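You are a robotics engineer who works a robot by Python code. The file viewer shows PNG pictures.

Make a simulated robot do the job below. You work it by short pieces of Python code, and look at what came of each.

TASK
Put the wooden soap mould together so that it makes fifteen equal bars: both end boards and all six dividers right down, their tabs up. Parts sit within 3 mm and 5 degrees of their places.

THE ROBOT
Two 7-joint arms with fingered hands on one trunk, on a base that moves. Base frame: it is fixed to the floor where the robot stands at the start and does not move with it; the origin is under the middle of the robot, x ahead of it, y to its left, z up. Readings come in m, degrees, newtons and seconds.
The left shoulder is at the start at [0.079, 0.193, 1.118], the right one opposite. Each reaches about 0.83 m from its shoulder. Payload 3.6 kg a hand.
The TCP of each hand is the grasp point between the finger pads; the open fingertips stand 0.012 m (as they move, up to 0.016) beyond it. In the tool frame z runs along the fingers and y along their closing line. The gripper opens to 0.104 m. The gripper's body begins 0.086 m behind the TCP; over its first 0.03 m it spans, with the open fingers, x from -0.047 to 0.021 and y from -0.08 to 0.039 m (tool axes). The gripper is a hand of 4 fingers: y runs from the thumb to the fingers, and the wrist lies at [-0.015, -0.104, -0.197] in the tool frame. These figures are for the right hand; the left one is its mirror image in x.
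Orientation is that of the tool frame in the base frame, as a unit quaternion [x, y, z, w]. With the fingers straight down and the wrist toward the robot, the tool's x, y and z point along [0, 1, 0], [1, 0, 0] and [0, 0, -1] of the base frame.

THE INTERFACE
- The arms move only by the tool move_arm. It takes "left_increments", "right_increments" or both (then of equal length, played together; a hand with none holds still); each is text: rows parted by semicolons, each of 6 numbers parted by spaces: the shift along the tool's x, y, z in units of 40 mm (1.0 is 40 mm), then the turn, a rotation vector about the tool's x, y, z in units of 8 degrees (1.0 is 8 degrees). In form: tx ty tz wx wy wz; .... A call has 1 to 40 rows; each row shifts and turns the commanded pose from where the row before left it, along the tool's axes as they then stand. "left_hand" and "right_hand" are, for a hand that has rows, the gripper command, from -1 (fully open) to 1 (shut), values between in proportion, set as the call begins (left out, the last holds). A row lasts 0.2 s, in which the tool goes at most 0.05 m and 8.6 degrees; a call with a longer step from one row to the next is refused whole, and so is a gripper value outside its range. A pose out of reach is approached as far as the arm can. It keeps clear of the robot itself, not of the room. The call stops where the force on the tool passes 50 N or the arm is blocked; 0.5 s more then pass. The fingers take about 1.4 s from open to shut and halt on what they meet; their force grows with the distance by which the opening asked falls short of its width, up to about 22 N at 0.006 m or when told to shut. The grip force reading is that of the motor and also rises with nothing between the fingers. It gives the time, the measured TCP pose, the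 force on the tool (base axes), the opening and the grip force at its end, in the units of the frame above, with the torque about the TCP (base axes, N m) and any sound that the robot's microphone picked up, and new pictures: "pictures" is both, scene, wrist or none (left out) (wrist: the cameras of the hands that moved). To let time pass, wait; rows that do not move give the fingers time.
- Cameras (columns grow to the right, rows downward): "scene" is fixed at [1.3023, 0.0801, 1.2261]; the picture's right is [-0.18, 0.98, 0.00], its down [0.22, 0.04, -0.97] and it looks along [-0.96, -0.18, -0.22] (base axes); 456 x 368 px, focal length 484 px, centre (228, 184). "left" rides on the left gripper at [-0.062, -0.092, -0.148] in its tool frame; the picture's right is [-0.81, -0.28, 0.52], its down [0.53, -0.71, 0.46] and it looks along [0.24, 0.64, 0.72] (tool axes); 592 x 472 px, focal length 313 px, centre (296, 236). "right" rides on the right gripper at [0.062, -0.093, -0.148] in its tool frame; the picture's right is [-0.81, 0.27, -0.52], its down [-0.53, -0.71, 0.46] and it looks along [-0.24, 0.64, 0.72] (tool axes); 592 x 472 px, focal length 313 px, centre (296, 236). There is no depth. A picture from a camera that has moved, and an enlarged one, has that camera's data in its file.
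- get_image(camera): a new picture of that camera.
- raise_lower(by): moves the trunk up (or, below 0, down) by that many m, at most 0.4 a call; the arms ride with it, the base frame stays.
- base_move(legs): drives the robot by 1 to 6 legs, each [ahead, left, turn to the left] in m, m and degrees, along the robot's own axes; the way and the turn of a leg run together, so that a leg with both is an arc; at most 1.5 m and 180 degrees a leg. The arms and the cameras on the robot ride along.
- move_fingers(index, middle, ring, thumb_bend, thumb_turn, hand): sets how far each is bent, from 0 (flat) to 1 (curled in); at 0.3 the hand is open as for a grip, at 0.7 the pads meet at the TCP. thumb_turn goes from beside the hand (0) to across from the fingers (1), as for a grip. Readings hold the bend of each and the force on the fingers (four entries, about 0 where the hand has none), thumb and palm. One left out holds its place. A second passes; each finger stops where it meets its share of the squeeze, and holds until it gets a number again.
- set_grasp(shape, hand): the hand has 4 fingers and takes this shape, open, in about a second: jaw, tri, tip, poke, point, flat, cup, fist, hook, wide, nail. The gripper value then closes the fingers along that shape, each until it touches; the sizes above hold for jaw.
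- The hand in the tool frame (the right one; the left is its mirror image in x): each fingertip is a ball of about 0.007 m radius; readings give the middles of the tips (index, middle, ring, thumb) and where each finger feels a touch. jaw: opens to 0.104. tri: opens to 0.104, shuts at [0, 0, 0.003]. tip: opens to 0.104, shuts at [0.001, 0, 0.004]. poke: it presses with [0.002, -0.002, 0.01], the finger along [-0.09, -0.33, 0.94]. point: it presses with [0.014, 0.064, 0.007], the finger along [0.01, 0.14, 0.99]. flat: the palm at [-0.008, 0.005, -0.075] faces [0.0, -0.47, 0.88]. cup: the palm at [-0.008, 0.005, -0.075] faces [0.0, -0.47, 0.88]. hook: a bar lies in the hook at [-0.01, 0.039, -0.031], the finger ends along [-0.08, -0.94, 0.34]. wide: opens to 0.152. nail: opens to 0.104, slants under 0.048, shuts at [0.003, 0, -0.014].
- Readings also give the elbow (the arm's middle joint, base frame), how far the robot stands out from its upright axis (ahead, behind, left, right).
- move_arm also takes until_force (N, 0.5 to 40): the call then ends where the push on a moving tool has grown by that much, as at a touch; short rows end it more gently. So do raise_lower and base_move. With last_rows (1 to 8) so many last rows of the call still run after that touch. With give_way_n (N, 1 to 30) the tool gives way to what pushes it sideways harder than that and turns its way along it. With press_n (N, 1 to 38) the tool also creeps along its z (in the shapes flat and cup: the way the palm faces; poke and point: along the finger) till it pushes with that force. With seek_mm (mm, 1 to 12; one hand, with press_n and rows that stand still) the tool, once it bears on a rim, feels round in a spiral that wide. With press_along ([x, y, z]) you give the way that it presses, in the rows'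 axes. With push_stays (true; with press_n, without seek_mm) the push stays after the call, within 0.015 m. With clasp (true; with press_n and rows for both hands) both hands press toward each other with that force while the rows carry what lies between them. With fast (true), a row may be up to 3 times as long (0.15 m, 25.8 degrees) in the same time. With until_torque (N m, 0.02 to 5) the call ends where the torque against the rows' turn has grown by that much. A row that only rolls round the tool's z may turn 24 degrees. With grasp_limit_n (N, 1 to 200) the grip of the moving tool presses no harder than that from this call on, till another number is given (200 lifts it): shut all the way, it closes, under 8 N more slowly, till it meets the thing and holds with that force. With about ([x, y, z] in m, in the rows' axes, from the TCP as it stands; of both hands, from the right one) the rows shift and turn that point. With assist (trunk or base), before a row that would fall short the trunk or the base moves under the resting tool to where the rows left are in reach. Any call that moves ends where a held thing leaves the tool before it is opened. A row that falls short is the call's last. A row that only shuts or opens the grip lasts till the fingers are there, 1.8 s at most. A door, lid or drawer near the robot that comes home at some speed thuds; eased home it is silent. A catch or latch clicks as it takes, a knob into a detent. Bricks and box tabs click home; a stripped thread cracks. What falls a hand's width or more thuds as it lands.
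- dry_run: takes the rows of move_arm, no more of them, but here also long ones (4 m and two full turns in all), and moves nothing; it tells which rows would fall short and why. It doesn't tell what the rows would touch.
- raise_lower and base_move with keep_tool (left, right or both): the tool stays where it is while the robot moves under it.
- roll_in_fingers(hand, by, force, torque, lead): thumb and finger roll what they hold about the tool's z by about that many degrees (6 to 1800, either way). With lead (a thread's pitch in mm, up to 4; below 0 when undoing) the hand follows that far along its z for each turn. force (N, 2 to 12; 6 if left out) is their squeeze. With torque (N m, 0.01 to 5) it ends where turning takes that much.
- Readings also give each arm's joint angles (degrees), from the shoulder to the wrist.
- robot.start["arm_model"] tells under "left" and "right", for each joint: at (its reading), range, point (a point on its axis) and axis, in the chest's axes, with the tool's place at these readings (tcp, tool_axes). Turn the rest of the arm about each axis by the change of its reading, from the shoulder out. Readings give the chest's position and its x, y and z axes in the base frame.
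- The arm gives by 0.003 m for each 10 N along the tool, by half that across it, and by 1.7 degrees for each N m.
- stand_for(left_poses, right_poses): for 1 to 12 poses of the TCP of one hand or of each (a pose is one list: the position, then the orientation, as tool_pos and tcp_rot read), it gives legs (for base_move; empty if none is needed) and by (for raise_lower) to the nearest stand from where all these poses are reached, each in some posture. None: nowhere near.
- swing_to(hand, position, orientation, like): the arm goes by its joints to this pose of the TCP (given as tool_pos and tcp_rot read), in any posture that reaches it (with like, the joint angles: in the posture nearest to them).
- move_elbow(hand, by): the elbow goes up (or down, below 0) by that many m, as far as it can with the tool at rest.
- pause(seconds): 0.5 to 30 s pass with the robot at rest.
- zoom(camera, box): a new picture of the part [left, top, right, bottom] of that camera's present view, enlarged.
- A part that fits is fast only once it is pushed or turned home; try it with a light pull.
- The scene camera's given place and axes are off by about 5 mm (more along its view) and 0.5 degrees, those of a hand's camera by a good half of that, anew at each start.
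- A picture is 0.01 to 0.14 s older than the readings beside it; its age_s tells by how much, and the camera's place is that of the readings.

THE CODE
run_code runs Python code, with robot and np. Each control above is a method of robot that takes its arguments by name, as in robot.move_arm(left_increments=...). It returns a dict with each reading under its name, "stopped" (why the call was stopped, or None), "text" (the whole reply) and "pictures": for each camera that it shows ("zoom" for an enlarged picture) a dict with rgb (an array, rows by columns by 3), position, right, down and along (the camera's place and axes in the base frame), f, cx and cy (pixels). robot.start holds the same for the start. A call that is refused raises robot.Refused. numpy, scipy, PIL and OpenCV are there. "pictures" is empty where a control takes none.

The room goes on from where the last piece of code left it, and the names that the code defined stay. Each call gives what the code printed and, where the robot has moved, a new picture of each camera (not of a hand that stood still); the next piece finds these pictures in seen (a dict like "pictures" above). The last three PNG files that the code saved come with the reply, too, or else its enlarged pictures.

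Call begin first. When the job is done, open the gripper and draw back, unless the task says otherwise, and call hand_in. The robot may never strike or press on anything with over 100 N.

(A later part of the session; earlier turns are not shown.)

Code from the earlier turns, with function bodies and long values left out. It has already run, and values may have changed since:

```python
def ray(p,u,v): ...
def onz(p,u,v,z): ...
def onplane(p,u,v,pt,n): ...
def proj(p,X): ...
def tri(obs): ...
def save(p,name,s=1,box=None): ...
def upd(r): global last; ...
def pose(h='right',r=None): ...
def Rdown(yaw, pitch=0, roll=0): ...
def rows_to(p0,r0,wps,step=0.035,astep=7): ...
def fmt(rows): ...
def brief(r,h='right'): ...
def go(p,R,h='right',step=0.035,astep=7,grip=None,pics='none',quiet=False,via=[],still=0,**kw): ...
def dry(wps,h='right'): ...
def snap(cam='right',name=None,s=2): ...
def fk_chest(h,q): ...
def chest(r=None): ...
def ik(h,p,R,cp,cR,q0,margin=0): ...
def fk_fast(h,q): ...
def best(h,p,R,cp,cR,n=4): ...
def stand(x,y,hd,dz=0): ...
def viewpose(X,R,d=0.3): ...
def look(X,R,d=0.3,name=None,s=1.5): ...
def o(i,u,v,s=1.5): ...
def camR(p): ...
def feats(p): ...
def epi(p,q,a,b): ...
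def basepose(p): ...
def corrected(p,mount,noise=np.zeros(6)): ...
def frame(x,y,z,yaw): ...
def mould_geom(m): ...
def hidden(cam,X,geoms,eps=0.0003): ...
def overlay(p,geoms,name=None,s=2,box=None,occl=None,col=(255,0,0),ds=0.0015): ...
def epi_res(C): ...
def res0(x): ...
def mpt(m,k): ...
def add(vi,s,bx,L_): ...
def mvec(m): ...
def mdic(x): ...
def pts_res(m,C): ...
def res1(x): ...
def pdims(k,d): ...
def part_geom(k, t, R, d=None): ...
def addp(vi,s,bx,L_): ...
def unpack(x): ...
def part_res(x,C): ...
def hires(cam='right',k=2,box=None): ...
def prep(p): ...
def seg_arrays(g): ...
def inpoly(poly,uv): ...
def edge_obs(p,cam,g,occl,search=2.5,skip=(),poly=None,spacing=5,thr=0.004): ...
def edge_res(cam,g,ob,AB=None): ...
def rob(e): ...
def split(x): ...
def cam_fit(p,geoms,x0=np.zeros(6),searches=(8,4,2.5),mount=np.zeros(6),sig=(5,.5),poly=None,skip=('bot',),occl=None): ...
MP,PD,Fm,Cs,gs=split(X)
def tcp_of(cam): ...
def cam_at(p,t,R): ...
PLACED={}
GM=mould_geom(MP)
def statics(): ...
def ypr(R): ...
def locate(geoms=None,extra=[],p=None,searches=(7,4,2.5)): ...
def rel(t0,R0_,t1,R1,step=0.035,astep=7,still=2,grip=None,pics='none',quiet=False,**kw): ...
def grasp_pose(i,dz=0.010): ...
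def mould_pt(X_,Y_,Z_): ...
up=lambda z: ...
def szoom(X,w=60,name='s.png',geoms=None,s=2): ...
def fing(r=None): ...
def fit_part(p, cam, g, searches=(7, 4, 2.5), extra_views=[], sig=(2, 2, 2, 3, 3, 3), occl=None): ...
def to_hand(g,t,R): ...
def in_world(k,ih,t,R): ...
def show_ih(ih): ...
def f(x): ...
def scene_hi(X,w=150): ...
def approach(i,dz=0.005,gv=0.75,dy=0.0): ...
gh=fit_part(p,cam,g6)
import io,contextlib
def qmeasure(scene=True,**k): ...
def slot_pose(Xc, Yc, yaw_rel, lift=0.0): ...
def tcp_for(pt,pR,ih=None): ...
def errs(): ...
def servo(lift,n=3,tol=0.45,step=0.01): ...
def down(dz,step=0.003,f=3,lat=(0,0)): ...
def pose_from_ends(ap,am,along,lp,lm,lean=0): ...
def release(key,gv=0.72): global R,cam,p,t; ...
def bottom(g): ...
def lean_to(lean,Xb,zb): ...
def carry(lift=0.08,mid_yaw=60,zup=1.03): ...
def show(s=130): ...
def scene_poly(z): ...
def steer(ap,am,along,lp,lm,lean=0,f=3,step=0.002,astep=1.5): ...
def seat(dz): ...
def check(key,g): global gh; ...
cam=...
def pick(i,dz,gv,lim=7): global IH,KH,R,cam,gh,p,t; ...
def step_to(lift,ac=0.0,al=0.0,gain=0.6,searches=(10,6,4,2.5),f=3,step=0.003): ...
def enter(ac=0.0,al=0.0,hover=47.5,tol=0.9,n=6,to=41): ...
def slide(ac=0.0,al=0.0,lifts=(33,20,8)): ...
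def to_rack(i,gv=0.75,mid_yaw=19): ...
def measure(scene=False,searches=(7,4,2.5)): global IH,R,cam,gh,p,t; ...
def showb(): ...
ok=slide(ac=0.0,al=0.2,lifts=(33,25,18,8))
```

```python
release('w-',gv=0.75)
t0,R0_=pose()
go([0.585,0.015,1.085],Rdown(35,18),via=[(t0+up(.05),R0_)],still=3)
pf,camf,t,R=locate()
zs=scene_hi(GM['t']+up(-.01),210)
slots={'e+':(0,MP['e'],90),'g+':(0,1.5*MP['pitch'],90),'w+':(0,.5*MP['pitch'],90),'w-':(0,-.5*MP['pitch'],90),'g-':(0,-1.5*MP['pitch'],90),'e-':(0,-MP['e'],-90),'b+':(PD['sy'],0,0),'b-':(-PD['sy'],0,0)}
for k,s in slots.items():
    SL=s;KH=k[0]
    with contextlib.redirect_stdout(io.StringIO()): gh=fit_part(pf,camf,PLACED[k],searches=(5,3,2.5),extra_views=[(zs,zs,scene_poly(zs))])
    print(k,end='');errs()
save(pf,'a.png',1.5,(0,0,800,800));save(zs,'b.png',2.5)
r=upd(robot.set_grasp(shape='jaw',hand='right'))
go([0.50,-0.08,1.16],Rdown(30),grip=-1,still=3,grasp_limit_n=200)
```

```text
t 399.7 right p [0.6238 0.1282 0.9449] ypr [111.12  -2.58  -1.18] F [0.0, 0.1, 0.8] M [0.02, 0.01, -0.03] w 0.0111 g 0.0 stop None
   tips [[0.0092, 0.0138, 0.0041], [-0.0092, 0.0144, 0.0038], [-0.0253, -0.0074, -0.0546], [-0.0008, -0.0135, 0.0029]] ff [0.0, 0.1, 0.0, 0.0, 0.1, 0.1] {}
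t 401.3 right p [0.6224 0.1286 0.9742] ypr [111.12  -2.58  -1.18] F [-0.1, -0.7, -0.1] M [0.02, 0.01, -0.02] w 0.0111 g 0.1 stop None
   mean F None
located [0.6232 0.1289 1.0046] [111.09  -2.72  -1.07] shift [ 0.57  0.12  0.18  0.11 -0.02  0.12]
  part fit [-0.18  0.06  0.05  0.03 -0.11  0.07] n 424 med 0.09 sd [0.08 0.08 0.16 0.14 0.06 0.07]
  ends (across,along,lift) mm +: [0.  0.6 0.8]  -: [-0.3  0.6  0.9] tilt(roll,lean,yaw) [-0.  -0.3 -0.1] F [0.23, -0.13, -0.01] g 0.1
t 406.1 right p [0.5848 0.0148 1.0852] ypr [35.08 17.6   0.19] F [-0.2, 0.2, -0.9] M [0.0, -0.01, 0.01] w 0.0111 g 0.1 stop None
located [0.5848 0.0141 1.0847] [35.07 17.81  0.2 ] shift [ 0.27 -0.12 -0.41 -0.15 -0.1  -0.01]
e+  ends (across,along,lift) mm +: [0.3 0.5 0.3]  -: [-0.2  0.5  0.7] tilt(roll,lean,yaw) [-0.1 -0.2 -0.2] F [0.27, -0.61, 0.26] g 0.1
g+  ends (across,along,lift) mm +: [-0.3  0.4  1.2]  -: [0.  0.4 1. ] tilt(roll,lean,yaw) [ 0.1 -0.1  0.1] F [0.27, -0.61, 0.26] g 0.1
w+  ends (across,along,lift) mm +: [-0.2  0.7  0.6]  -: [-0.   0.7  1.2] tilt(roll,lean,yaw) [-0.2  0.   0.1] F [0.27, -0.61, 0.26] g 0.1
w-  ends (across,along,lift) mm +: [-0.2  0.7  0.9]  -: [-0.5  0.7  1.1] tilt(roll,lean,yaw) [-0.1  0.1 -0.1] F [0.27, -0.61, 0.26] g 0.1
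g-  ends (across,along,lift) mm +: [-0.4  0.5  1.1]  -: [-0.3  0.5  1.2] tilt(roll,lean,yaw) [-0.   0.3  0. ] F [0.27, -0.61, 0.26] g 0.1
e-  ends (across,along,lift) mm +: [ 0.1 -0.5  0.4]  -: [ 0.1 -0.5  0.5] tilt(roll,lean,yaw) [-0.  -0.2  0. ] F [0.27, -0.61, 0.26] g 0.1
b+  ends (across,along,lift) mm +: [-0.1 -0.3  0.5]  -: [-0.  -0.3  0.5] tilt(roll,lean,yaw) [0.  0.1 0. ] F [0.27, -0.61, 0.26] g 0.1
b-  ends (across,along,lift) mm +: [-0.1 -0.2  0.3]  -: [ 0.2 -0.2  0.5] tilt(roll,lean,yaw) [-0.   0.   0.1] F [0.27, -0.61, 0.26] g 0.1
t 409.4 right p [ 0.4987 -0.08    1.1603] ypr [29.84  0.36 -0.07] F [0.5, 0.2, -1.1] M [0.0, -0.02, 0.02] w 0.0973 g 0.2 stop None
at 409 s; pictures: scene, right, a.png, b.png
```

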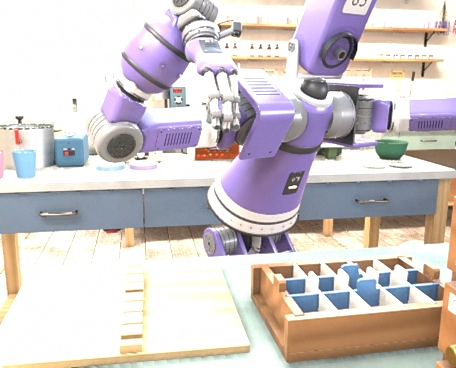

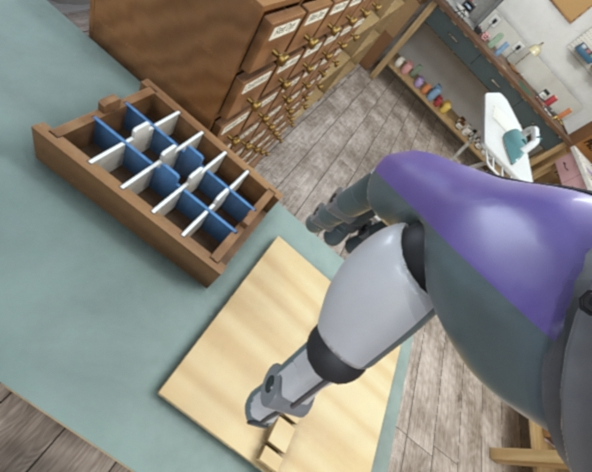

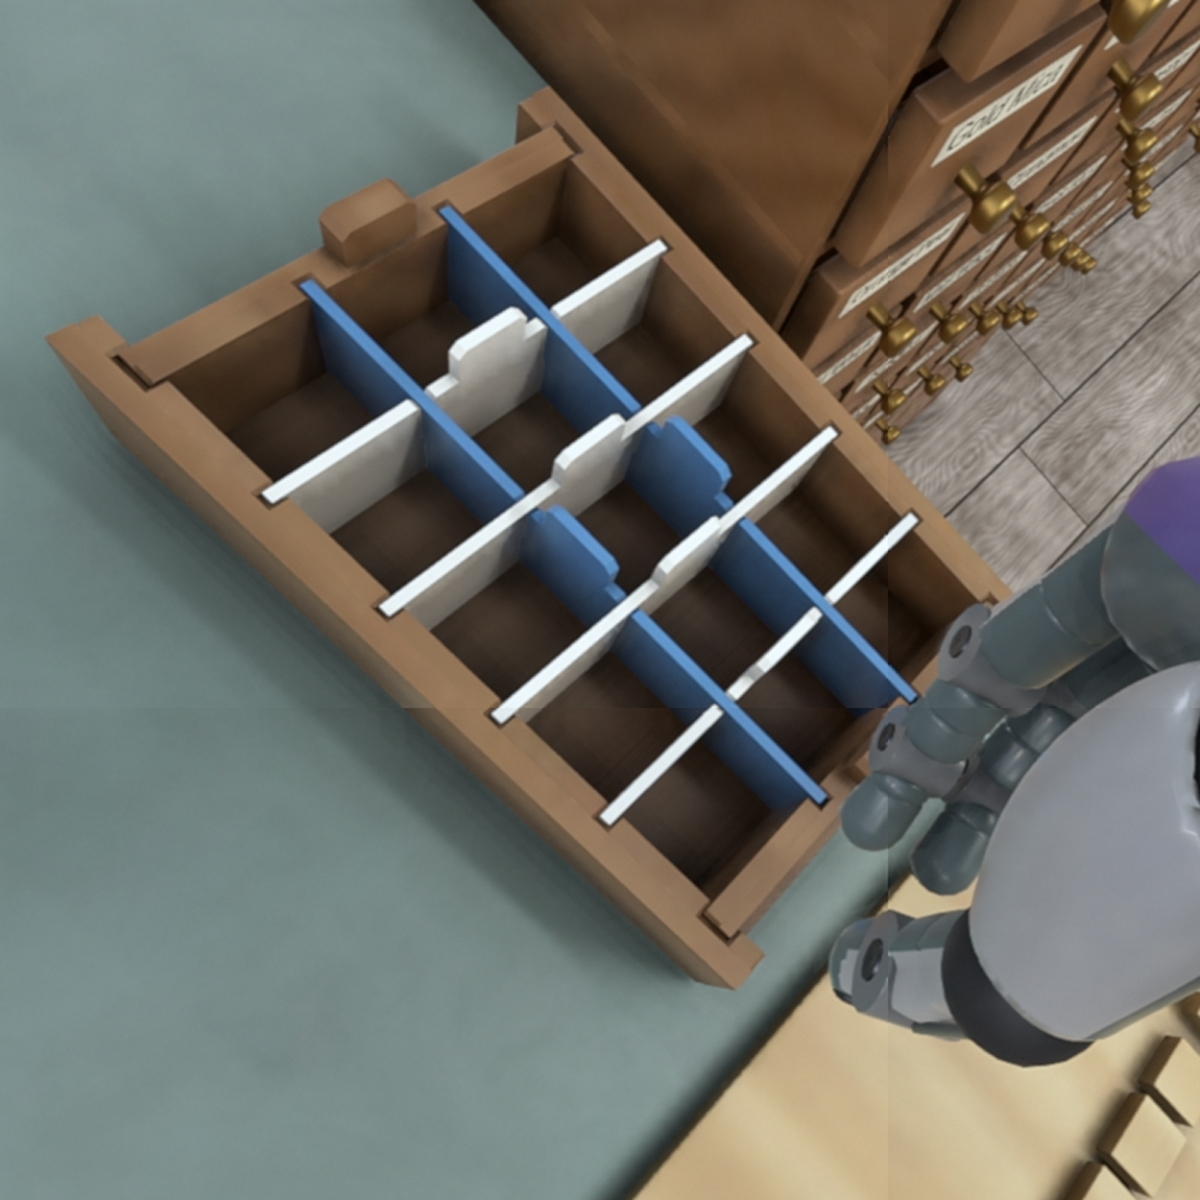

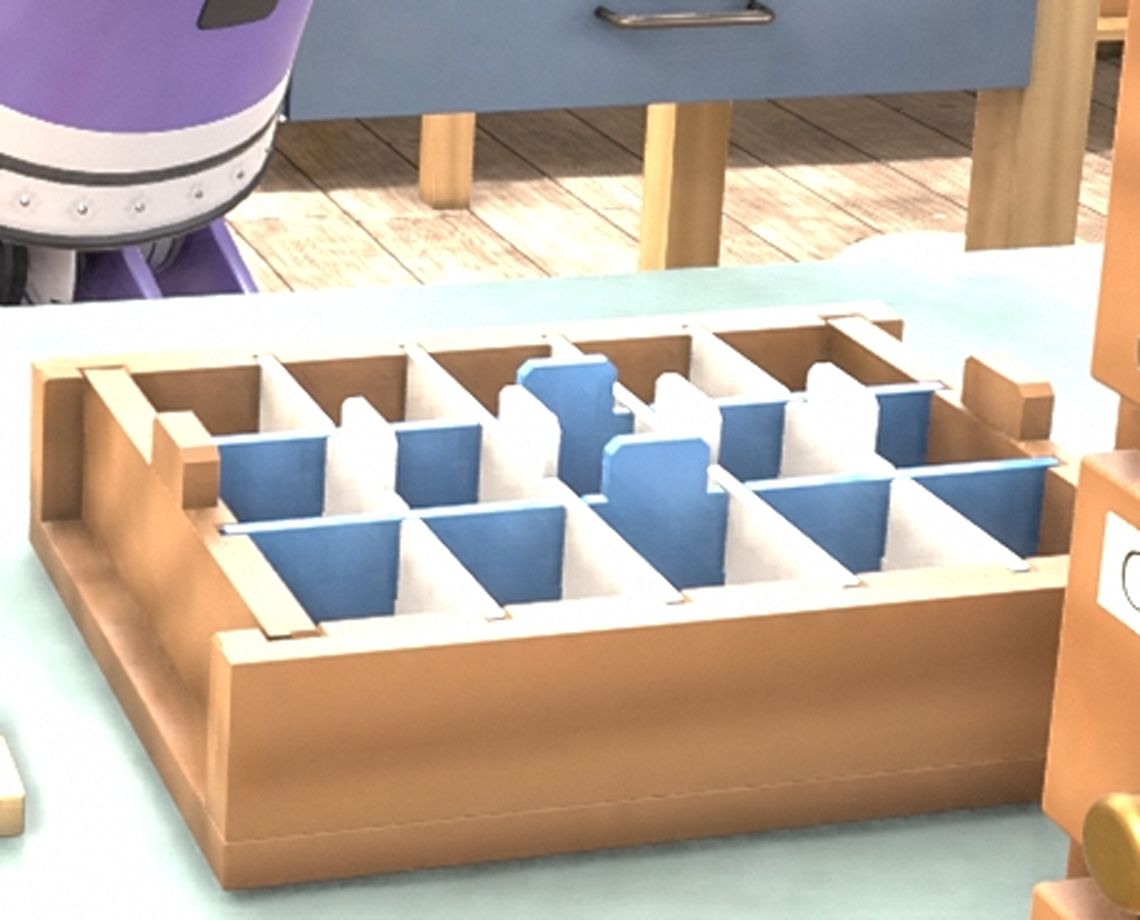

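Request:
hand_in()

```text
Handed in.
```

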